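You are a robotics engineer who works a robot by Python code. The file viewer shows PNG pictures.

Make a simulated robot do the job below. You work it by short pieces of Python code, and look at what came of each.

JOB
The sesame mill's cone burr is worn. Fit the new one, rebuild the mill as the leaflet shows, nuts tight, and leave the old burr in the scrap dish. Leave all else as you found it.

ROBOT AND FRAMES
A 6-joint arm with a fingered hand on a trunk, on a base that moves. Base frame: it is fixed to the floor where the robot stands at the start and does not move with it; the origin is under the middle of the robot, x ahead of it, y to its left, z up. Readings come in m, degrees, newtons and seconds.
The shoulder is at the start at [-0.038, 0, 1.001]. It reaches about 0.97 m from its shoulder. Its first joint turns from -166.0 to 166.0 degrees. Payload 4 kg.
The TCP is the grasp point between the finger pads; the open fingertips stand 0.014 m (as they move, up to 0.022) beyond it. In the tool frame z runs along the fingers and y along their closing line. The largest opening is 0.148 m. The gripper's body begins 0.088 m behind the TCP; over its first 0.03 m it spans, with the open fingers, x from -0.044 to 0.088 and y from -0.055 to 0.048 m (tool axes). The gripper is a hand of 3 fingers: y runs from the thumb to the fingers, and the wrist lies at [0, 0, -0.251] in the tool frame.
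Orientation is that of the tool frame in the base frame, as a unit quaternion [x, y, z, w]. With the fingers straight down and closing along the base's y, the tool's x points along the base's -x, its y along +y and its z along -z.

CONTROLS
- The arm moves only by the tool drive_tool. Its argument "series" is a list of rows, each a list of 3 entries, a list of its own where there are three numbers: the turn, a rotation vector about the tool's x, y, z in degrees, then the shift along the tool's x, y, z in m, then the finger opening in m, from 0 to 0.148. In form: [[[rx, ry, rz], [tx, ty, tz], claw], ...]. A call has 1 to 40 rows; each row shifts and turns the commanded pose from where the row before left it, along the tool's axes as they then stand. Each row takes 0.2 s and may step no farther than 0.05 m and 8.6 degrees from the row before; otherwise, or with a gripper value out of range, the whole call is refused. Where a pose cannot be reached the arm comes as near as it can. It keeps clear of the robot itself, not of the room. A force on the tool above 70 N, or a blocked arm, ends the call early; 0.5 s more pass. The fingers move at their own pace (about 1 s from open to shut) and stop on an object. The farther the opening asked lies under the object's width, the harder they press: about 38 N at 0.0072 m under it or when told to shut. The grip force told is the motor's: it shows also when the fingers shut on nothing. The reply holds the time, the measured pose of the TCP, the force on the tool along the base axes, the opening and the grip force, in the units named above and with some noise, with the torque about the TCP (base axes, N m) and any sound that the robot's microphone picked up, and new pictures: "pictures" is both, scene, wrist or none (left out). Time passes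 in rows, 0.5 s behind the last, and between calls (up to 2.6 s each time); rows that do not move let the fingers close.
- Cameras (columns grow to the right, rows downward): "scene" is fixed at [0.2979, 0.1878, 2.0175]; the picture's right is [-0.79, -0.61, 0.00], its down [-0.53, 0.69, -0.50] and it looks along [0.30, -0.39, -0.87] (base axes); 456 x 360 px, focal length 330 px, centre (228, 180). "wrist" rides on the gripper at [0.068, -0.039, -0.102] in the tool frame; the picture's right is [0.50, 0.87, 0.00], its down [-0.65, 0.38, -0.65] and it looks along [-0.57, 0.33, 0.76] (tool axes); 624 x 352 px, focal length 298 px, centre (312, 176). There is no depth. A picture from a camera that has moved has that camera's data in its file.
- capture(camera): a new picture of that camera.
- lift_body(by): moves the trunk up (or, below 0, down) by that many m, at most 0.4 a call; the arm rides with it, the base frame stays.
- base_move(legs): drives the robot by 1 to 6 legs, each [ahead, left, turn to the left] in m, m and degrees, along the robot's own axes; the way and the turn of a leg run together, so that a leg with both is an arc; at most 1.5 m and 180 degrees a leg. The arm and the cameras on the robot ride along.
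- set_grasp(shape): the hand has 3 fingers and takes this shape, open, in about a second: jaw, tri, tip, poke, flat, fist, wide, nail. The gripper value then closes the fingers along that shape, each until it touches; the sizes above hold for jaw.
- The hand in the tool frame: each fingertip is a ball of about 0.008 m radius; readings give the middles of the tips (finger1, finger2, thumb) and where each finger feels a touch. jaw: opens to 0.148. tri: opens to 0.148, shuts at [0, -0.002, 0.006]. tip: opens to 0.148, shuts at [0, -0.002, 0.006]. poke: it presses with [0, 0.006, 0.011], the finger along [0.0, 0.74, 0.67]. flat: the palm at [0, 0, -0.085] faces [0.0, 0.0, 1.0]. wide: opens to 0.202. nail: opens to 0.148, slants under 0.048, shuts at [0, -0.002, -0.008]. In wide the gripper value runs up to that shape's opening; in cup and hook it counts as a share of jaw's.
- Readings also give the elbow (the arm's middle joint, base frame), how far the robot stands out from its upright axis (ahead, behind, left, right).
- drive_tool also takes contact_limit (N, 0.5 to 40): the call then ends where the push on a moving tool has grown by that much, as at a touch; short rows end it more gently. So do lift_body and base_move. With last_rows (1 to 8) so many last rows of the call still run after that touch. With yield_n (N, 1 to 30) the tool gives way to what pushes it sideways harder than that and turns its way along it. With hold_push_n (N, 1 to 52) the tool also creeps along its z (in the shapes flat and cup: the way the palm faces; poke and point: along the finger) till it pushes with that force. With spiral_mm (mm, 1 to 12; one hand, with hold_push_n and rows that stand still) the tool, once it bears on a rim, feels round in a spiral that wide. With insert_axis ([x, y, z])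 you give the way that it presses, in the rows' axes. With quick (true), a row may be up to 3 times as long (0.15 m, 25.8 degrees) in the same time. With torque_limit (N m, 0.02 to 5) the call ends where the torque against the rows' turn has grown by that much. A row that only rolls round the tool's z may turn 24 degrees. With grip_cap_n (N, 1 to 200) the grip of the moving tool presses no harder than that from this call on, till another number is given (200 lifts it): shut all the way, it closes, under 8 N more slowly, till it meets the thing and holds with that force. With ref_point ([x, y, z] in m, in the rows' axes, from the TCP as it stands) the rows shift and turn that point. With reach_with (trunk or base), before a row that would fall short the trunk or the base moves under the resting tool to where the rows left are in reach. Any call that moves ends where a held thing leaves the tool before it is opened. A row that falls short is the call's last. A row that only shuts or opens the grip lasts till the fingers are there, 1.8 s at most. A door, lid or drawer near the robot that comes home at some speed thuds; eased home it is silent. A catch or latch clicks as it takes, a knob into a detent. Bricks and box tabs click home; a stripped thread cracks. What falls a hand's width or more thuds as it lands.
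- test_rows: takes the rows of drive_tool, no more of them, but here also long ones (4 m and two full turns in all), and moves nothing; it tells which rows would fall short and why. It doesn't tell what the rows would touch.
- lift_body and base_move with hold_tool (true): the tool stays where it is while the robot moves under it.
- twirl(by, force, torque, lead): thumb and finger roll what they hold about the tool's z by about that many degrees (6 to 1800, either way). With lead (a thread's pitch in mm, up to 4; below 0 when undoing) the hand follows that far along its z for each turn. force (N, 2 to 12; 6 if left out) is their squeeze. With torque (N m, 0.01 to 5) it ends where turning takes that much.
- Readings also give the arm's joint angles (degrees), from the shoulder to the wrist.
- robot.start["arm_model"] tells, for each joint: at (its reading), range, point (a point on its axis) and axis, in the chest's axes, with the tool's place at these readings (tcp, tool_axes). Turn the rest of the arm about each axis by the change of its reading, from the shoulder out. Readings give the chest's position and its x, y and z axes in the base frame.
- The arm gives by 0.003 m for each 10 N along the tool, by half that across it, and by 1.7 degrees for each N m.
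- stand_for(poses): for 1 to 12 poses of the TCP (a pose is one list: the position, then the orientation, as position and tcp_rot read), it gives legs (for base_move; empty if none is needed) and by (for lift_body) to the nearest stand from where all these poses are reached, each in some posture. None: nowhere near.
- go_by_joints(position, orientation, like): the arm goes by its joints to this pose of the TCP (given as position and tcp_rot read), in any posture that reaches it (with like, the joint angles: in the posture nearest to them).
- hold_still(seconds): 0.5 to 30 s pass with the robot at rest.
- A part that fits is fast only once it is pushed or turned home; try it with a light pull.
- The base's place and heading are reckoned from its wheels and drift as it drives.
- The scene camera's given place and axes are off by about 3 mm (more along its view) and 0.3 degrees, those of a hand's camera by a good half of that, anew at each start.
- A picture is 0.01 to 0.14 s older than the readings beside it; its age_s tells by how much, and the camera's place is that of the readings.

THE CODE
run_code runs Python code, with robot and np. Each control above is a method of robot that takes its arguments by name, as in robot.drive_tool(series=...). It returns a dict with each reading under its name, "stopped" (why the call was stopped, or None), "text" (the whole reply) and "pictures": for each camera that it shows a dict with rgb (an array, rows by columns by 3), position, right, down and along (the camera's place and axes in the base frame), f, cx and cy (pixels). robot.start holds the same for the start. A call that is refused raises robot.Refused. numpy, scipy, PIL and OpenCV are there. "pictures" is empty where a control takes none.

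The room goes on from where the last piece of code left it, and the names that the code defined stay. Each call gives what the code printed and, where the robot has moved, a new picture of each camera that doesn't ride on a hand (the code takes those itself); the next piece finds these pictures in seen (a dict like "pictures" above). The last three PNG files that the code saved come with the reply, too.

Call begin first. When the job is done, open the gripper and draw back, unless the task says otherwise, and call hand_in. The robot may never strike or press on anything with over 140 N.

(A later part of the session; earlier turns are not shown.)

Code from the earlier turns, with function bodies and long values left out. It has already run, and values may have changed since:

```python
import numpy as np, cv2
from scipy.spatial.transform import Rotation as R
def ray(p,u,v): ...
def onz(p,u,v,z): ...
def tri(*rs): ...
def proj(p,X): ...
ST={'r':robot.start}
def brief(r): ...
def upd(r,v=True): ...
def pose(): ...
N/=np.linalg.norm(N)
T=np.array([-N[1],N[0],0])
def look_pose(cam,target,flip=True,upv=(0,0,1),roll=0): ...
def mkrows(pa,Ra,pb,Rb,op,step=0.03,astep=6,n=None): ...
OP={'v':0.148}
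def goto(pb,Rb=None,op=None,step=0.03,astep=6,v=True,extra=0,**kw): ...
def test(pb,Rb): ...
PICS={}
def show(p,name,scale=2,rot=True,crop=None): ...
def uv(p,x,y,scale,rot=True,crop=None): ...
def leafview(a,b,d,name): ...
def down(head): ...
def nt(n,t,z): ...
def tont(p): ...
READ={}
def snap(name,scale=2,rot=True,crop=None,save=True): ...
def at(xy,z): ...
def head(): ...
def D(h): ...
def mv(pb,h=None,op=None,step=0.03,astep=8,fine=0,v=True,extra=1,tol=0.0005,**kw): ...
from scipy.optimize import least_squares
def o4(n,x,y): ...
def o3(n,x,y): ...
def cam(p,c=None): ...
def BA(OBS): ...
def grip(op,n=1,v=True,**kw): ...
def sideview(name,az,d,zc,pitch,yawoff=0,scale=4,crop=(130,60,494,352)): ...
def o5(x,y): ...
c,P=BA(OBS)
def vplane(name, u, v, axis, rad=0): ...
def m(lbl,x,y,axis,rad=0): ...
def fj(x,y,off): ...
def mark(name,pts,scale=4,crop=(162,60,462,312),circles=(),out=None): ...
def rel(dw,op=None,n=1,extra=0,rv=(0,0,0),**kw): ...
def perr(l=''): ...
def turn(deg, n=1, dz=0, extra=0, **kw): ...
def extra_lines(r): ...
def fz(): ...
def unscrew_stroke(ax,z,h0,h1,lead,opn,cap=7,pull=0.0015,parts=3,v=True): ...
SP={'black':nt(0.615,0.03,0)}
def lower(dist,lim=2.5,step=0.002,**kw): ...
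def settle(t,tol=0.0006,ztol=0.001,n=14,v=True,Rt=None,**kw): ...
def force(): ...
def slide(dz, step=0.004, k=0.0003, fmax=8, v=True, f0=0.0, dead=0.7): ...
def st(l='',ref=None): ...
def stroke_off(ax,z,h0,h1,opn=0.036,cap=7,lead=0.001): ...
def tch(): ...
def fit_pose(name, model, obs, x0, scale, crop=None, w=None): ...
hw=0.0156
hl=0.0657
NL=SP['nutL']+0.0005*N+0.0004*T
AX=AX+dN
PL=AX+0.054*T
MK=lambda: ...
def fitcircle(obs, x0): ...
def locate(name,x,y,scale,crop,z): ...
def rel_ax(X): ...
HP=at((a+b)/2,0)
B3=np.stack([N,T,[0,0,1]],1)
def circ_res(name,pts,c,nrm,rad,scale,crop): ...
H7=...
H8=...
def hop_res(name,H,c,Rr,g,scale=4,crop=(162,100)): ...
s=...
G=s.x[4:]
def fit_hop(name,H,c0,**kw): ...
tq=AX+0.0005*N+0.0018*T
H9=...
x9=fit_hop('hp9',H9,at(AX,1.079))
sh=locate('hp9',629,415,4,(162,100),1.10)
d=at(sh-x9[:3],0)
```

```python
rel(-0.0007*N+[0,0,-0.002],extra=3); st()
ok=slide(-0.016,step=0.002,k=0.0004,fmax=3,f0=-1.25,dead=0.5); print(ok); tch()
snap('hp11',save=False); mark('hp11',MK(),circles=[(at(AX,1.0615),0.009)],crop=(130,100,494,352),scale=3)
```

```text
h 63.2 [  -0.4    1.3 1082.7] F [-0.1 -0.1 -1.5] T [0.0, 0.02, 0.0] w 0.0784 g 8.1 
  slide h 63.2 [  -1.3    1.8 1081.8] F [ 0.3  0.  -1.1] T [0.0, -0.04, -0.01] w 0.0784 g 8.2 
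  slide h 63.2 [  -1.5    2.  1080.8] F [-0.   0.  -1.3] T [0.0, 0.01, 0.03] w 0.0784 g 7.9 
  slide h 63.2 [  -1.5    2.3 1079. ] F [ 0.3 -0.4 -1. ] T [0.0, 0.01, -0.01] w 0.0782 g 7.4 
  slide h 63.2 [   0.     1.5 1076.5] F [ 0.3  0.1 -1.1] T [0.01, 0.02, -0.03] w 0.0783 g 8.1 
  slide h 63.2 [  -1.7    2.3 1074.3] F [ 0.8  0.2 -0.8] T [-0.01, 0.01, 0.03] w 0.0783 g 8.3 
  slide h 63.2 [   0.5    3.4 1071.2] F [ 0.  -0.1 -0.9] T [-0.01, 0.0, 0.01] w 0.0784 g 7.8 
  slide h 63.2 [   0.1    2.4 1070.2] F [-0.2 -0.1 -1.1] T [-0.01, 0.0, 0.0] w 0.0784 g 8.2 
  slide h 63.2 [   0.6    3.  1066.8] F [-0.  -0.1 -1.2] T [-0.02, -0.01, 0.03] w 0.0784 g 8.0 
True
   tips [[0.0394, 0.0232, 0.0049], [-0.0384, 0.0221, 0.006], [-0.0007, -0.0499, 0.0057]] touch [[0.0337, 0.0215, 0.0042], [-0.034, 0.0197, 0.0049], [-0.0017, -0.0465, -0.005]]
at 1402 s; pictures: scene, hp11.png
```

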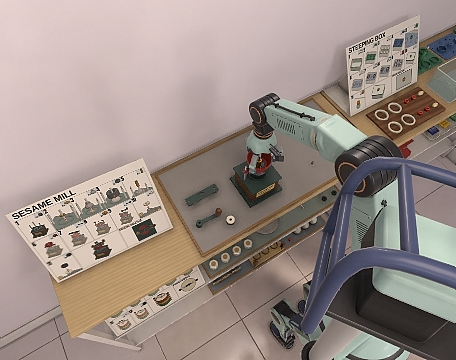

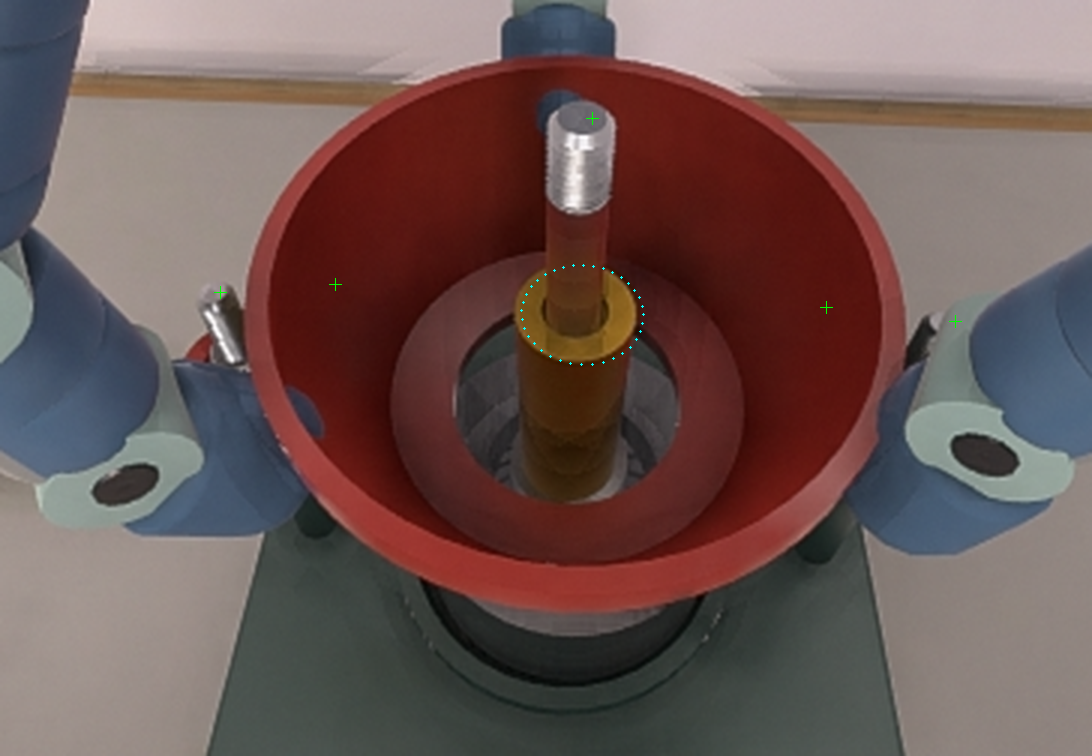

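```python
ok=slide(1.047-pose()[0][2],step=0.004,k=0.0004,fmax=3,f0=-1.25,dead=0.5,v=False); st(); print(ok)
lower(0.012,lim=3,step=0.001); upd(robot.hold_still(seconds=0.5),False); st(); tch()
if pose()[0][2]<1.044:
    grip(0.106,3,v=False); st()
    snap('hp12',save=False); mark('hp12',MK(),circles=[(at(AX,1.0615),0.009)],crop=(130,60,494,352),scale=3.5)
    mv(at(tq,1.15),60,step=0.01,v=False)
```

```text
h 63.2 [   0.9    1.4 1047.4] F [-0.  -0.4 -1. ] T [0.0, -0.01, 0.02] w 0.0785 g 7.9 
True
lower h 63.2 [  -1.2    2.5 1039.5] F [ 0.8  0.1 -2.4] T [0.02, 0.0, -0.03] w 0.0777 g 8.1 ['stopped in row 12: the force on the tool changed by as much as was ask']
 h 63.0 [  -1.2    2.5 1039.7] F [ 0.8  0.2 -1.5] T [-0.03, -0.04, -0.04] w 0.0777 g 7.9 
   tips [[0.0387, 0.0238, 0.0052], [-0.0384, 0.0221, 0.006], [-0.0006, -0.0484, 0.0056]] touch [[0.0338, 0.0215, 0.0042], [-0.034, 0.0202, 0.0043], [-0.002, -0.046, -0.0067]]
 h 63.1 [  -1.2   -0.  1039.5] F [ 0.3  0.3 -0.4] T [0.02, 0.0, -0.05] w 0.1045 g 0.1
at 1415 s; pictures: scene, hp12.png
```

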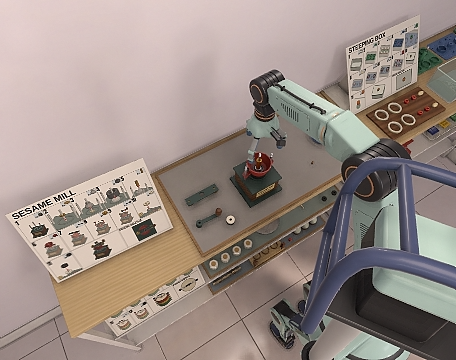

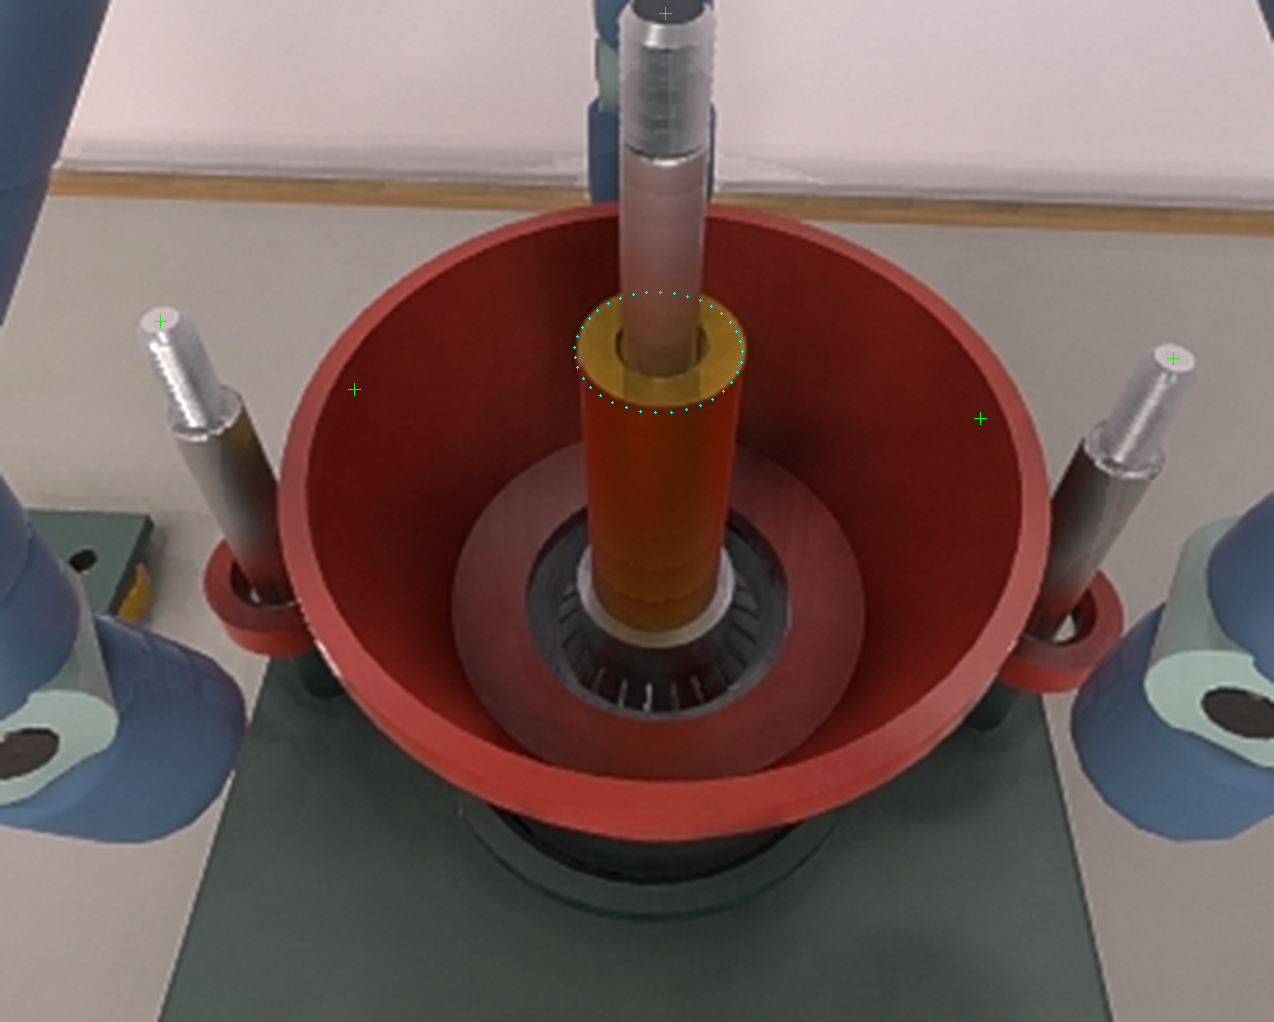

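```python
r=upd(robot.set_grasp(shape='jaw'),False); OP['v']=0.148
cr=(162,150)
a=locate('br13',247,557,4,cr,0.9075);b=locate('br13',946,547,4,cr,0.9075);d=tont(a-b)
BC=at((a+b)/2,0); byaw=np.degrees(np.arctan2(-d[0],d[1])); print(np.linalg.norm(a-b),tont(BC),byaw,tont(SP['bridge']))
ST['ref']=BC
q=BC+0.0078*N
mv(at(q,1.15),byaw,op=0.056,v=False); mv(at(q,0.935),byaw,v=False,step=0.02); settle(at(q,0.93),tol=0.001,ztol=0.002)
mv(at(q,0.9105),byaw,step=0.003,contact_limit=2.5,v=False); settle(at(q,0.9105),tol=0.0007,ztol=0.0006); st(); tch()
snap('br14',save=False); mark('br14',[at(a,0.9075),at(b,0.9075),at(BC,0.9075)],crop=(162,90,462,352),scale=4)
```

```text
0.10797575243022832 [0.7604 0.0725 0.    ] 0.20818040923152156 [0.7703 0.0706 0.9111]
settled 1 [0.1 0.1 0.8] [0.09 0.07 0.33] F [-0.5, 0.1, -0.7]
settled 6 [ 0.3 -0.1  0.2] [-0.28 -0.2  -0.14] F [0.5, 0.1, -0.7]
 h 0.4 [  8.2   0.  910.7] F [ 0.5  0.1 -0.7] T [0.01, -0.02, 0.01] w 0.0557 g 0.1 
   tips [[0.0315, 0.0189, 0.0066], [-0.0316, 0.0183, 0.0061], [0.0003, -0.0368, 0.0059]] touch None
at 1427 s; pictures: scene, br14.png
```

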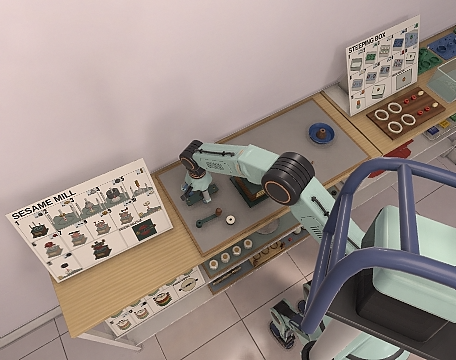

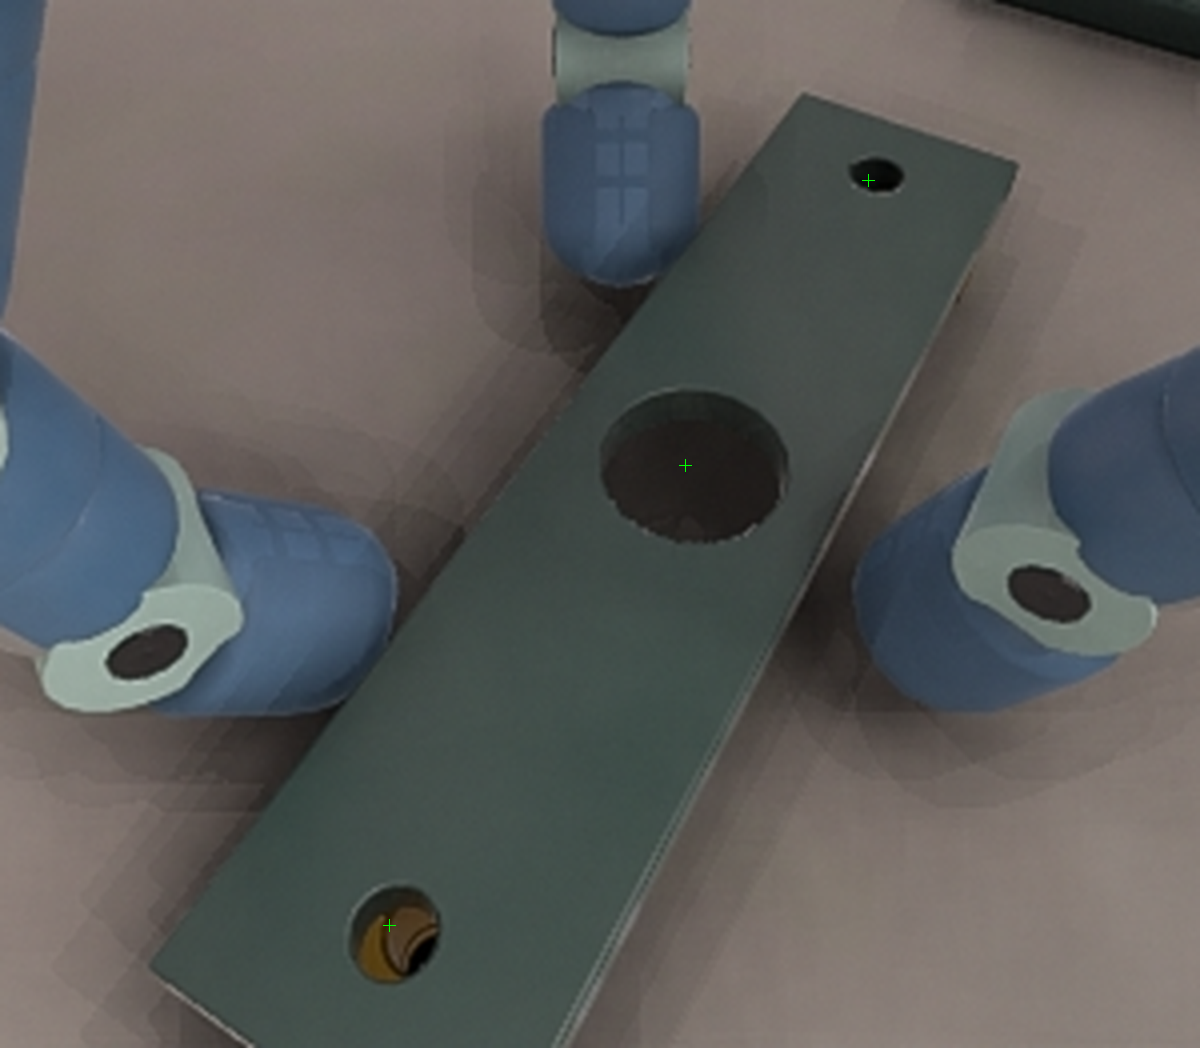

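```python
BM=[(0,-0.054,0),(0,0.054,0),(hw,-hl,0),(-hw,-hl,0),(hw,hl,0)]
for nme,ob in [('br11',[(876,183),(391,977),(801,96),(1020,171),(148,1001)]),('br14',[(876,175),(395,935),(803,92),(1019,165),(149,966)])]:
    p_=np.array(READ[nme]['position']); x0=np.r_[tont(p_-AX)+[-0.008,0,-0.003],0,0,0]
    x=fit_pose(nme,BM,ob,x0,4,(162,90),w=np.array([1,1,1,100,3,100])); print('  rel TCP',((x[:3]-tont(p_-AX))*1000).round(1))
```

```text
pose mm [  -0.3    1.1 1070.2] rot [-1.8 -1.2 -0.4] sd [0.2 0.1 0.6 0.5 0.8 0.2] rms px 0.53
  rel TCP [-9.4  1.  -3.6]
pose mm [ 59.6 206.9 909.5] rot [ 0.1 -0.9  0.3] sd [0.2 0.1 0.6 0.5 0.8 0.2] rms px 0.16
  rel TCP [-9.5  0.6 -1.2]
at 1427 s; pictures: none, as the robot has not moved
```

```python
p_=pose()[0]
settle(p_-0.0012*N+0.0004*T+[0,0,0.0018],tol=0.0007,ztol=0.0005)
snap('br15',4,crop=(162,90,462,352))
grip(0.044,4,v=False,grip_cap_n=2); st(); tch()
grip(0.0405,5,v=False,grip_cap_n=7); st(); tch()
upd(robot.hold_still(seconds=1.5),False); st(); tch()
snap('br16',4,crop=(162,90,462,352))
```

```text
settled 3 [-0.8 -0.1 -0.1] [ 0.16 -0.03  0.43] F [-0.1, 1.1, -0.2]
 h -0.2 [  6.4  -0.  912.2] F [ 0.4 -0.4  0. ] T [0.0, 0.0, 0.01] w 0.0469 g 2.2 
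   tips [[0.0268, 0.0162, 0.0044], [-0.0262, 0.0168, 0.0062], [-0.0001, -0.0304, 0.005]] touch [[0.026, 0.0094, 0.0056], [-0.0258, 0.0088, 0.0063], [-0.0002, -0.0232, 0.0048]]
 h -0.2 [  6.1   0.  912.6] F [ 0.5 -0.   0.4] T [-0.01, -0.02, -0.01] w 0.0423 g 6.8 
   tips [[0.02, 0.0146, 0.0041], [-0.0201, 0.0146, 0.0042], [0.0002, -0.0288, 0.0065]] touch [[0.0194, 0.0079, 0.0056], [-0.0203, 0.0082, 0.0057], [0.0, -0.024, 0.0059]]
 h -0.2 [  6.5   0.5 913.4] F [0.2 0.1 1. ] T [0.02, -0.03, 0.01] w 0.0408 g 3.8 
   tips [[0.0209, 0.0153, 0.0048], [-0.021, 0.0146, 0.0044], [0.0001, -0.0307, 0.0064]] touch [[0.0206, 0.0075, 0.0064], [-0.021, 0.0092, 0.0062], [-0.0002, -0.0234, 0.0055]]
at 1434 s; pictures: scene, br15.png, br16.png
```

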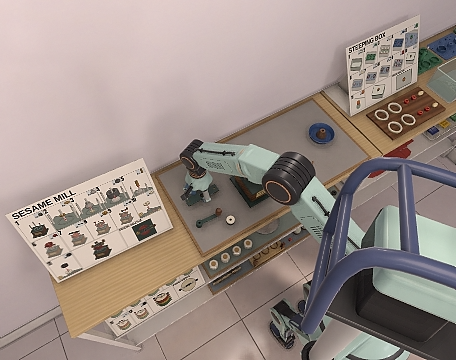

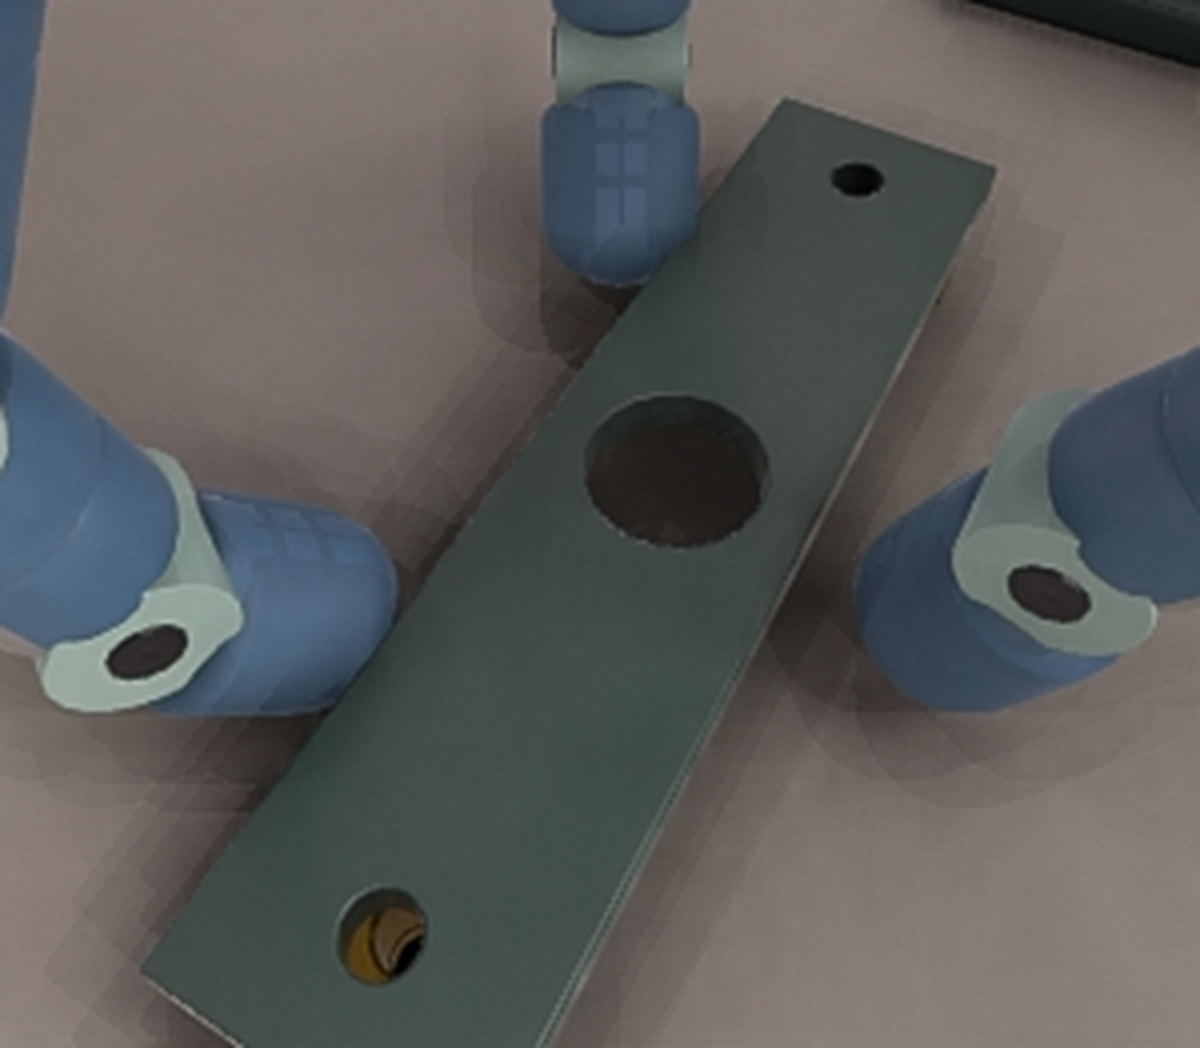

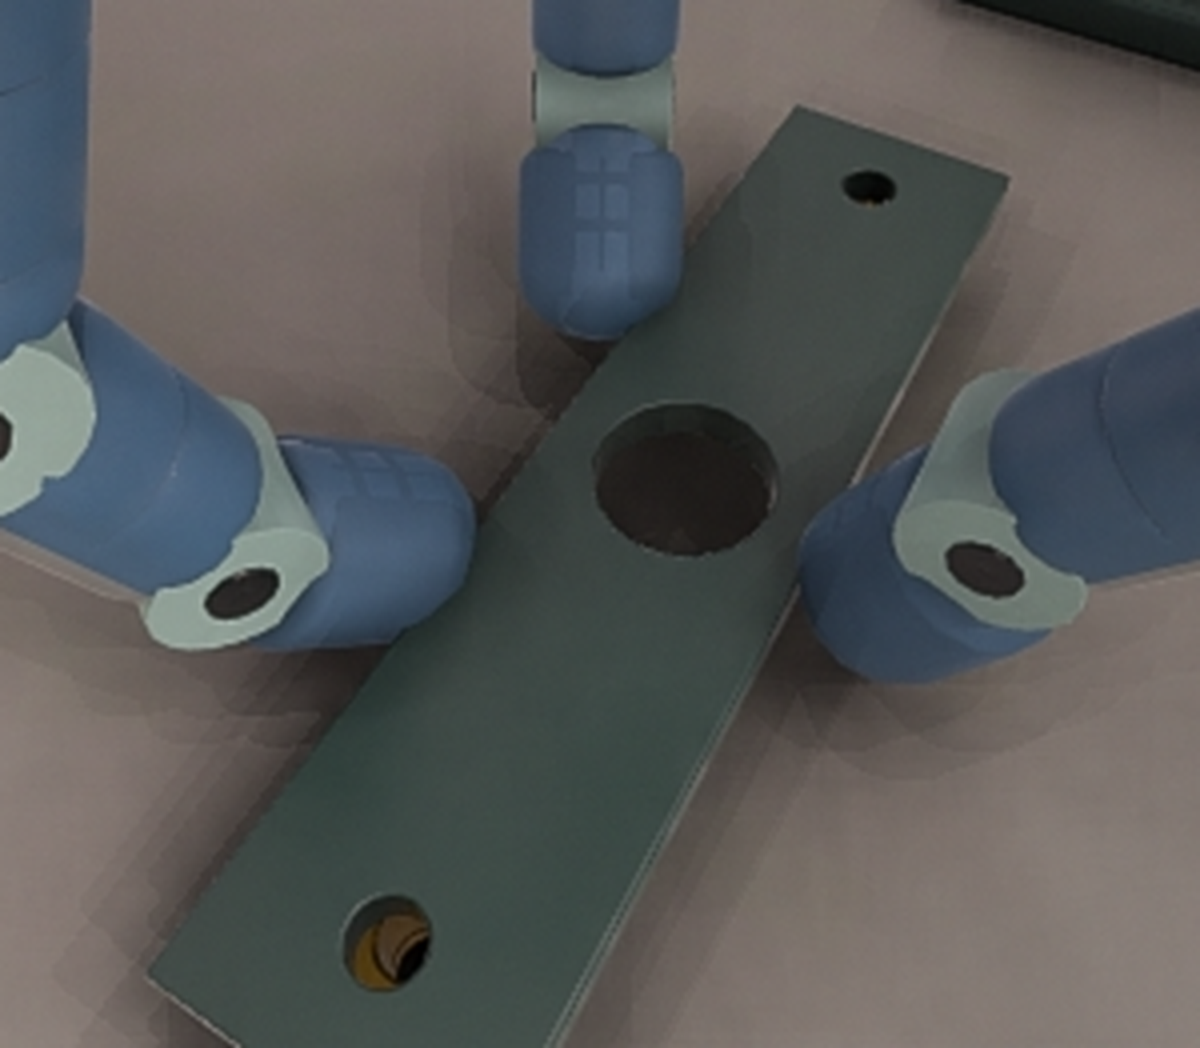

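```python
grip(0.05,3,v=False)
settle(at(BC+0.0072*N,0.9110),tol=0.0008,ztol=0.0004)
grip(0.044,4,v=False,grip_cap_n=2); st(); tch()
grip(0.0400,5,v=False,grip_cap_n=7); st(); tch()
upd(robot.hold_still(seconds=2),False); st(); tch()
snap('br16',4,crop=(162,90,462,352))
```

```text
settled 2 [-0.8 -0.2 -0.4] [ 0.09  0.07 -0.14] F [0.2, 0.8, 0.3]
 h 0.4 [  6.6  -0.4 910.5] F [ 0.3 -0.  -0. ] T [0.0, 0.02, -0.02] w 0.0462 g 1.3 
   tips [[0.0247, 0.0153, 0.0051], [-0.0244, 0.0149, 0.005], [-0.0001, -0.0303, 0.0062]] touch [[0.0244, 0.0082, 0.0051], [-0.0238, 0.0085, 0.0055], [0.0004, -0.0242, 0.0055]]
 h 0.4 [  6.8  -0.5 910.7] F [ 0.2 -0.2 -0.1] T [0.0, -0.01, 0.01] w 0.0413 g 6.9 
   tips [[0.021, 0.014, 0.0053], [-0.0221, 0.0139, 0.0047], [-0.0001, -0.0303, 0.0062]] touch [[0.0205, 0.008, 0.0049], [-0.021, 0.0079, 0.0058], [0.0001, -0.0241, 0.0055]]
 h 0.4 [  6.6  -0.4 910.6] F [ 0.6 -0.2  0.2] T [0.02, 0.01, 0.03] w 0.042 g 7.1 
   tips [[0.0219, 0.0132, 0.0054], [-0.0215, 0.0129, 0.0053], [-0.0001, -0.0303, 0.0062]] touch [[0.0218, 0.0068, 0.0049], [-0.0209, 0.0074, 0.0048], [0.0001, -0.025, 0.0044]]
at 1441 s; pictures: scene, br16.png
```

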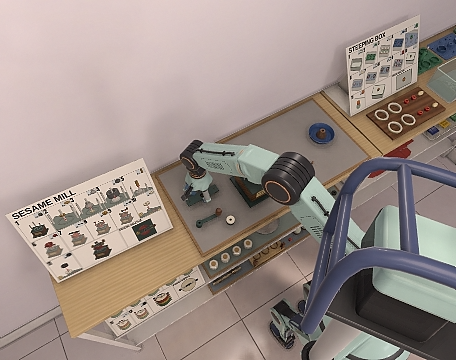

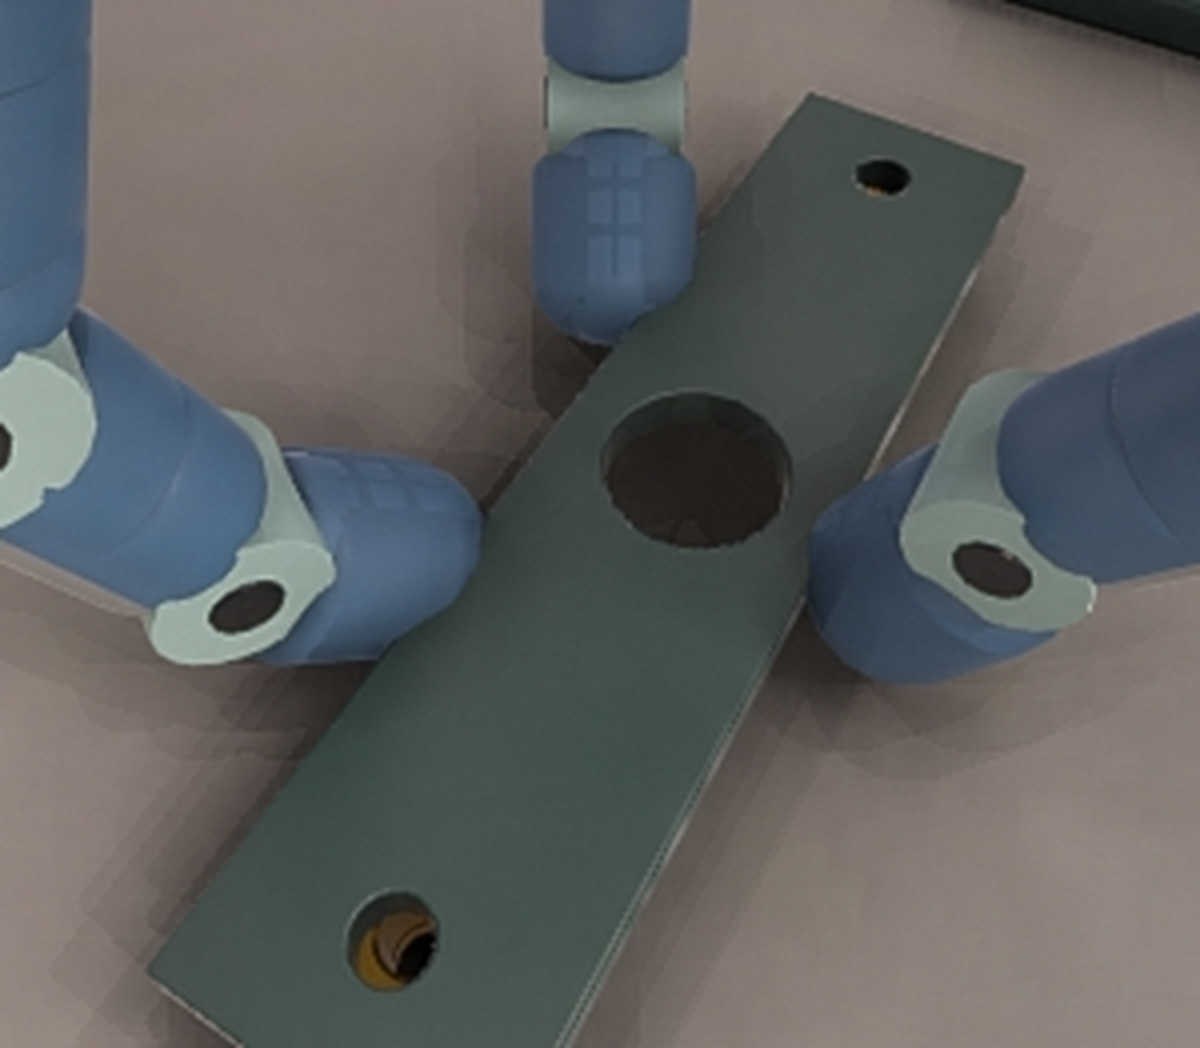

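```python
q=pose()[0]
mv(at(q,0.918),0,step=0.002,v=False,extra=5); st(); tch()
if ST['r']['grip_force']>5 and fz()<-1:
    mv(at(q,0.95),0,step=0.006,v=False); mv(at(q,1.15),0,step=0.015,v=False); tch()
    ST['ref']=AX
    tq=AX+0.008*N
    mv(at(tq,1.15),0,step=0.015,v=False); settle(at(tq,1.12),tol=0.0015,ztol=0.002)
    mv(at(tq,1.078),0,step=0.004,v=False,contact_limit=2); settle(at(tq,1.0765),tol=0.0007); st(); tch()
    snap('br17',save=False); mark('br17',MK(),crop=(162,90,462,352),scale=4)
```

```text
h -0.1 [  7.6   0.7 918.7] F [-0.1 -0.4 -1.7] T [-0.01, -0.01, 0.03] w 0.0422 g 6.9 
   tips [[0.0219, 0.0132, 0.0054], [-0.0215, 0.0129, 0.0053], [-0.0001, -0.0303, 0.0062]] touch [[0.022, 0.0079, 0.0054], [-0.0213, 0.007, 0.0048], [0.0003, -0.0253, 0.0058]]
   tips [[0.0219, 0.0132, 0.0054], [-0.0215, 0.0129, 0.0053], [-0.0001, -0.0303, 0.0062]] touch [[0.0225, 0.0068, 0.0056], [-0.0213, 0.0079, 0.0043], [0.0002, -0.0251, 0.0058]]
settled 1 [ 0.6  0.6 -0.8] [0.09 0.07 0.06] F [1.0, -0.4, -1.6]
settled 3 [ 0.3 -0.7  0.3] [-0.12 -0.22 -0.19] F [0.0, 0.3, -1.7]
 h 0.2 [   8.5   -0.6 1076.8] F [ 0.   0.3 -1.7] T [0.0, 0.02, 0.0] w 0.0423 g 7.2 
   tips [[0.0219, 0.0132, 0.0054], [-0.0215, 0.0129, 0.0053], [-0.0001, -0.0303, 0.0062]] touch [[0.0214, 0.007, 0.0051], [-0.0211, 0.0073, 0.0051], [-0.0008, -0.0248, 0.0056]]
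at 1457 s; pictures: scene, br17.png
```

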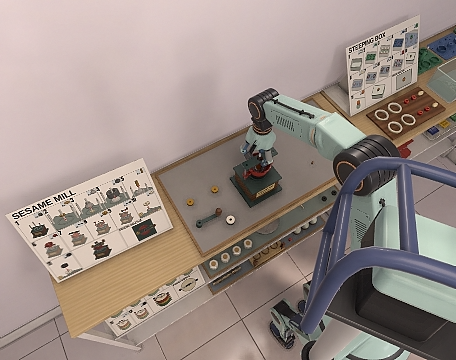

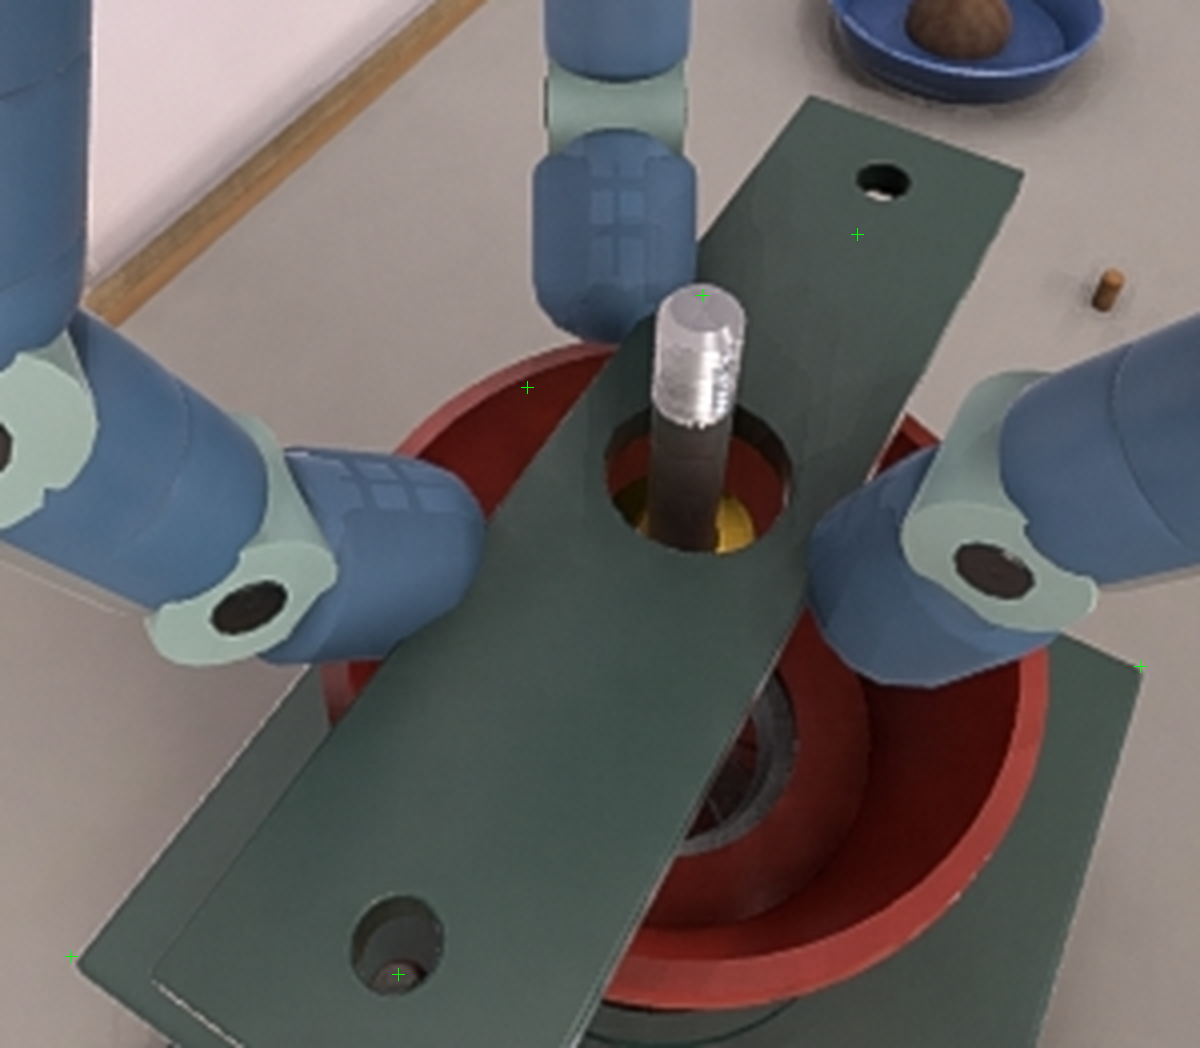

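```python
cr=(162,90)
p_=pose()[0]
x=fit_pose('br17',BM,[(883,181),(398,945),(809,95),(1025,173),(152,975)],np.r_[tont(p_-AX)+[-0.008,0,-0.002],0,0,0],4,cr,w=np.array([1,1,1,100,3,100]))
Rr=R.from_rotvec(np.radians(x[3:]))
for m_ in [(0,0.054,0),(0,-0.054,0)]: print('hole',((x[:3]+Rr.apply(m_))*1000).round(1))
def mill_fit(name,obs,scale,crop):
    q=cam(name)
    def f(d): return np.concatenate([proj(q,X+d)-uv(PICS[name],x,y,scale,True,crop) for X,(x,y) in obs]+[d[2:]/0.002])
    s=least_squares(f,np.zeros(3),x_scale=0.001); print('mill shift',(tont(s.x)*1000).round(1),'res',np.abs(s.fun).max().round(2)); return s.x
ms=mill_fit('br17',[(at(AX,1.10),(700,307)),(at(PL,1.063),(397,979)),(P['pBL'],(76,962)),(P['pFR'],(1143,673))],4,cr)
```

```text
pose mm [  -1.4   -0.5 1072.9] rot [-0.3 -1.5 -0.3] sd [0.2 0.1 0.6 0.5 0.8 0.2] rms px 0.16
hole [  -1.1   53.5 1072.6]
hole [  -1.7  -54.5 1073.1]
mill shift [-0.2  0.3 -1.1] res 1.14
at 1457 s; pictures: none, as the robot has not moved
```

```python
p_=pose()[0]
ST['h']=0.4
settle(p_+0.0011*N+0.0008*T+[0,0,-0.002],tol=0.0005); st()
for i in range(12):
    f=force(); lat=at(f,0)*0.0004 if np.linalg.norm(f[:2])>0.6 else np.zeros(3)
    rel(lat+[0,0,-0.0013],extra=3); st()
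    if fz()>0.3: break
tch()
snap('br18',save=False); mark('br18',MK(),crop=(162,90,462,352),scale=4)
```

```text
settled 6 [ 0.3 -0.1  0.6] [-0.2   0.28  0.05] F [0.2, 0.5, -2.5]
 h 0.4 [   9.9    0.3 1075.4] F [ 0.2  0.5 -2.5] T [0.03, -0.01, -0.02] w 0.0423 g 6.8 
 h 0.4 [   8.3    0.8 1074.5] F [-0.1  0.3 -1.4] T [0.01, -0.01, 0.0] w 0.0423 g 7.8 
 h 0.4 [   9.2    0.7 1072. ] F [ 0.1 -0.3 -1.5] T [0.0, -0.02, -0.01] w 0.0423 g 6.7 
 h 0.4 [   9.6    1.6 1071.7] F [-0.2 -0.2 -1.3] T [0.0, 0.0, -0.01] w 0.0423 g 6.6 
 h 0.4 [   8.5   -0.4 1070.3] F [0.6 1.2 0.5] T [0.01, 0.01, -0.03] w 0.0423 g 7.2 
   tips [[0.0219, 0.0132, 0.0054], [-0.0215, 0.0129, 0.0053], [-0.0001, -0.0303, 0.0062]] touch [[0.0223, 0.0077, 0.0051], [-0.0209, 0.0068, 0.0059], [0.0, -0.0251, 0.0061]]
at 1466 s; pictures: scene, br18.png
```

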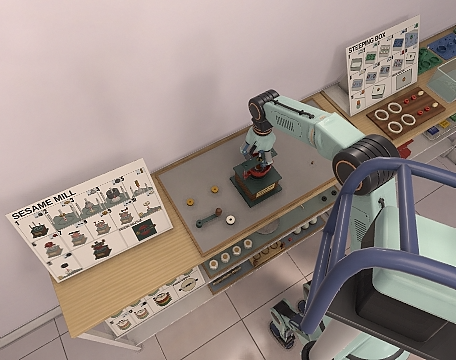

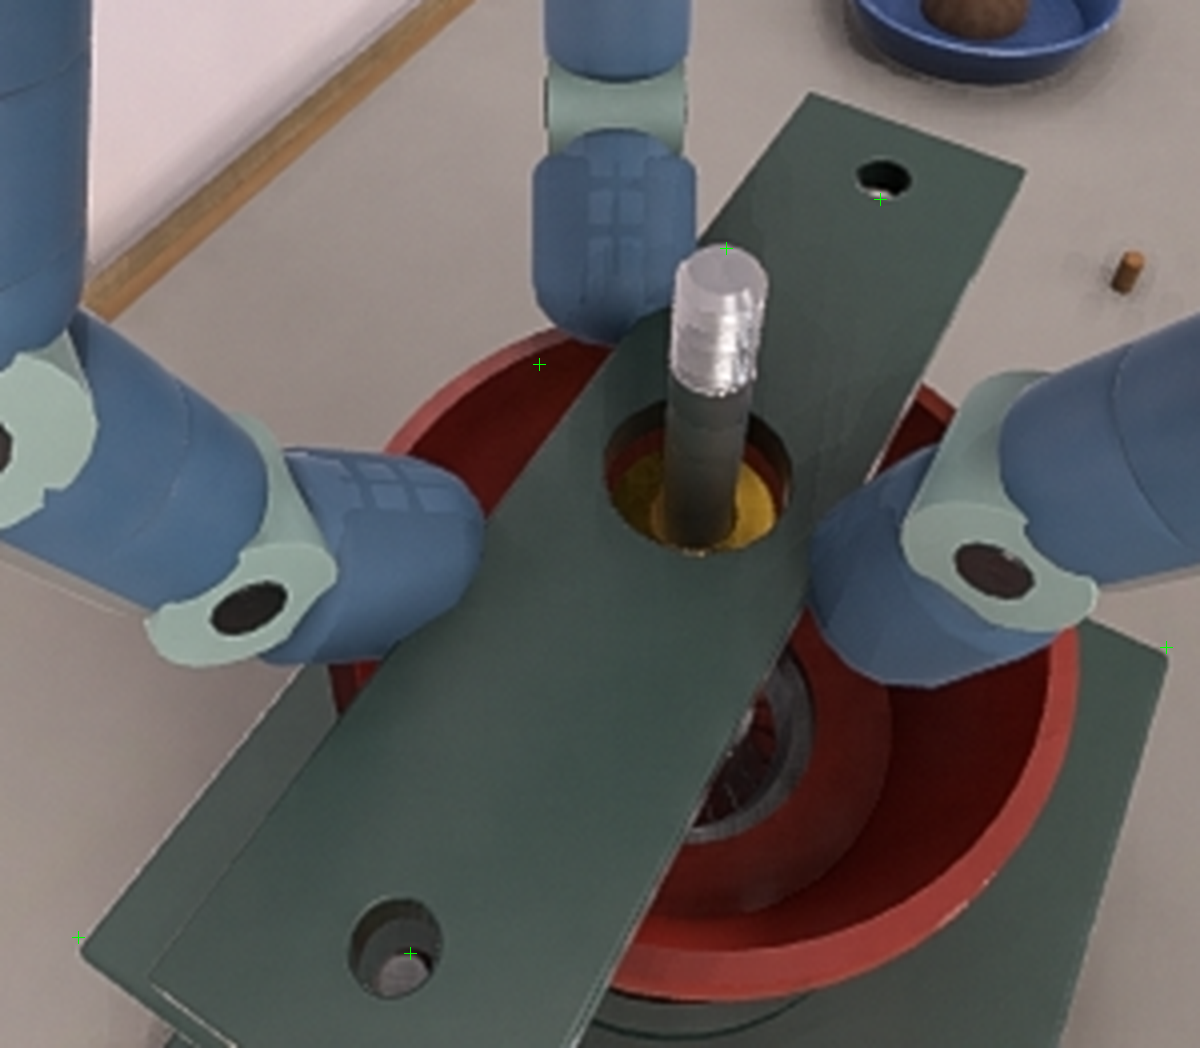

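```python
rel(0.0012*T+[0,0,0.0003],extra=3); st()
for i in range(14):
    f=force(); lat=at(f,0)*0.0005 if np.linalg.norm(f[:2])>0.5 else np.zeros(3)
    rel(lat+[0,0,-0.0013 if fz()<-0.5 else 0],extra=3); st()
    if fz()>1.5 or pose()[0][2]<1.0565: break
tch()
snap('br19',save=False); mark('br19',MK(),crop=(162,90,462,352),scale=4)
```

```text
h 0.4 [   8.7    0.2 1070.3] F [-1.2 -0.4 -0.5] T [0.03, 0.07, -0.02] w 0.0428 g 7.1 
 h 0.4 [   8.9    0.1 1069.6] F [-0.6  0.4 -1.2] T [0.01, 0.0, -0.02] w 0.0424 g 6.9 
 h 0.4 [   9.1    1.1 1068.5] F [ 0.3 -0.1 -1.5] T [0.01, 0.01, 0.02] w 0.0424 g 7.2 
 h 0.4 [   9.5    1.8 1067.5] F [-0.2 -0.3 -1.5] T [0.01, -0.01, 0.01] w 0.0424 g 6.8 
 h 0.4 [   9.4   -0.4 1066.4] F [ 0.2  0.  -1.8] T [0.0, 0.0, -0.01] w 0.0424 g 7.5 
 h 0.4 [   7.4    0.5 1066.8] F [ 0.2  0.1 -1.4] T [0.01, -0.02, 0.0] w 0.0424 g 7.2 
 h 0.4 [   8.8   -0.  1064.6] F [ 0.1  0.3 -1.5] T [0.02, -0.04, -0.01] w 0.0424 g 6.5 
 h 0.4 [   6.2    0.8 1063.2] F [ 0.6 -0.3 -0.9] T [0.0, -0.01, 0.02] w 0.0424 g 7.2 
 h 0.4 [   7.8    1.6 1060. ] F [ 1.  -0.7 -0.8] T [-0.04, -0.02, -0.04] w 0.0424 g 6.9 
 h 0.4 [   8.9    1.2 1059.8] F [ 0.3  0.  -1.7] T [-0.01, -0.01, 0.0] w 0.0424 g 6.7 
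 h 0.4 [   9.9    2.7 1057.4] F [ 0.4  0.1 -1.1] T [0.02, 0.0, 0.03] w 0.0424 g 7.5 
 h 0.4 [  10.     2.7 1056.9] F [-0.1 -0.2 -1.3] T [0.03, -0.03, 0.0] w 0.0424 g 6.9 
 h 0.4 [   9.2    1.1 1056.6] F [-1.   0.2 -1.4] T [-0.02, -0.01, -0.01] w 0.0424 g 7.1 
 h 0.4 [   9.2    1.1 1056.4] F [-0.3  0.4 -0.7] T [0.01, 0.0, 0.03] w 0.0424 g 7.1 
   tips [[0.0219, 0.0132, 0.0054], [-0.0215, 0.0129, 0.0053], [-0.0001, -0.0309, 0.0059]] touch [[0.0224, 0.0077, 0.0047], [-0.0214, 0.0068, 0.0055], [-0.0004, -0.0255, 0.0059]]
at 1478 s; pictures: scene, br19.png
```

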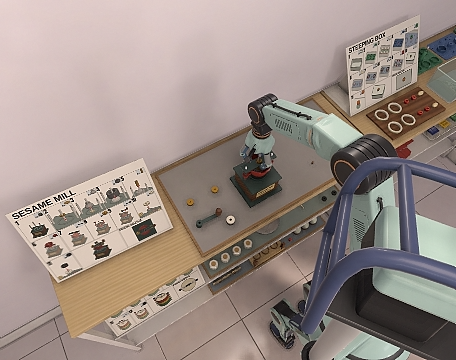

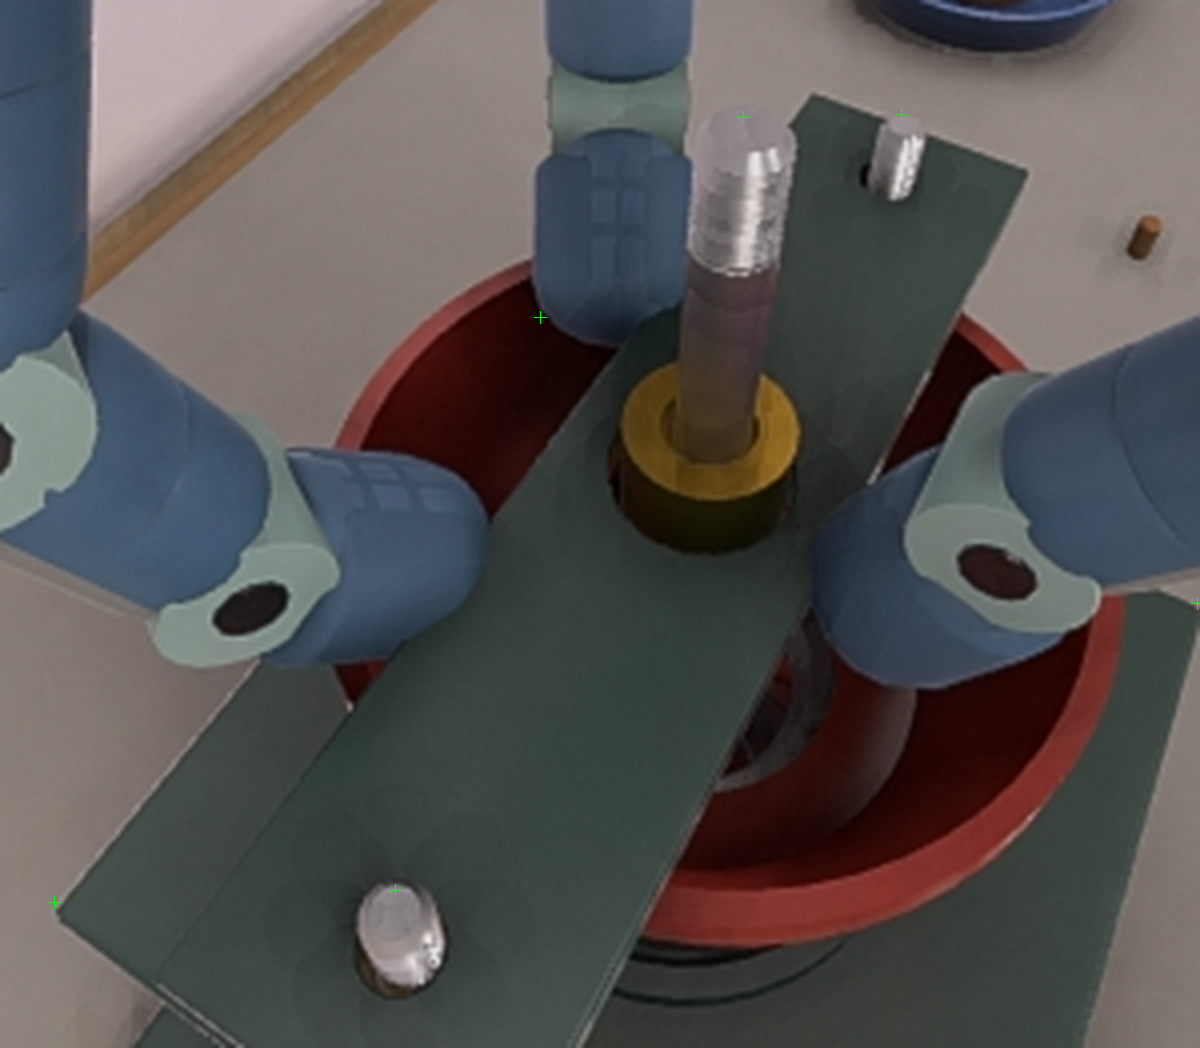

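```python
for i in range(3):
    if fz()>-0.2: break
    rel(-0.0003*N+[0,0,-0.0008],extra=3); st()
grip(0.046,3,v=False); st(); tch()
rel(np.array([0,0,0.004]),n=2,op=0.049,extra=2); st(); tch()
rel(np.array([0,0,0.008]),n=3,op=0.056,extra=1); st()
mv(at(AX,1.13),0,step=0.008,v=False); mv(at(AX,1.14),60,op=0.1,v=False,extra=4)
snap('br20',save=False); mark('br20',MK()+[P['bLF'],P['bRF'],P['bLB'],P['bRB']],crop=(180,190,444,352),scale=5)
r=upd(robot.set_grasp(shape='tip'),False); OP['v']=0.148
mv(at(NL,1.15),60,op=0.04,v=False); mv(at(NL,0.935),60,v=False,step=0.02); settle(at(NL,0.93),tol=0.001,ztol=0.002)
snap('nl1',save=False); mark('nl1',[at(NL,0.9025)],circles=[(at(NL,0.9025),0.0128)],crop=(232,160,392,320),scale=5)
```

```text
h 0.4 [   9.4    1.4 1055.2] F [0.9 0.8 1.8] T [0.02, 0.03, -0.01] w 0.0425 g 7.4 
 h 0.4 [   9.1    1.5 1055.4] F [1.  0.  1.1] T [0.0, -0.01, -0.02] w 0.0455 g 0.0 
   tips [[0.0232, 0.014, 0.0045], [-0.0216, 0.0137, 0.0054], [0.0004, -0.0334, 0.0063]] touch [[0.0237, 0.0117, 0.0059], [-0.0217, 0.0059, 0.0053], [-0.0003, -0.0264, 0.0055]]
 h 0.4 [   7.5    1.8 1058.7] F [-0.2 -0.2 -0.1] T [-0.01, 0.0, -0.05] w 0.048 g 0.1 
   tips [[0.0257, 0.015, 0.005], [-0.0257, 0.0143, 0.0046], [0.0004, -0.0334, 0.0063]] touch [None, None, [0.0, -0.0256, 0.0062]]
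 h 0.4 [   8.     2.7 1066.5] F [-0.1  0.2  0.4] T [0.01, -0.02, 0.04] w 0.0547 g 0.1 
settled 2 [-0.2  0.6  0.1] [-0.26 -0.01  0.27] F [0.0, 0.0, 0.9]
at 1495 s; pictures: scene, br20.png, nl1.png
```

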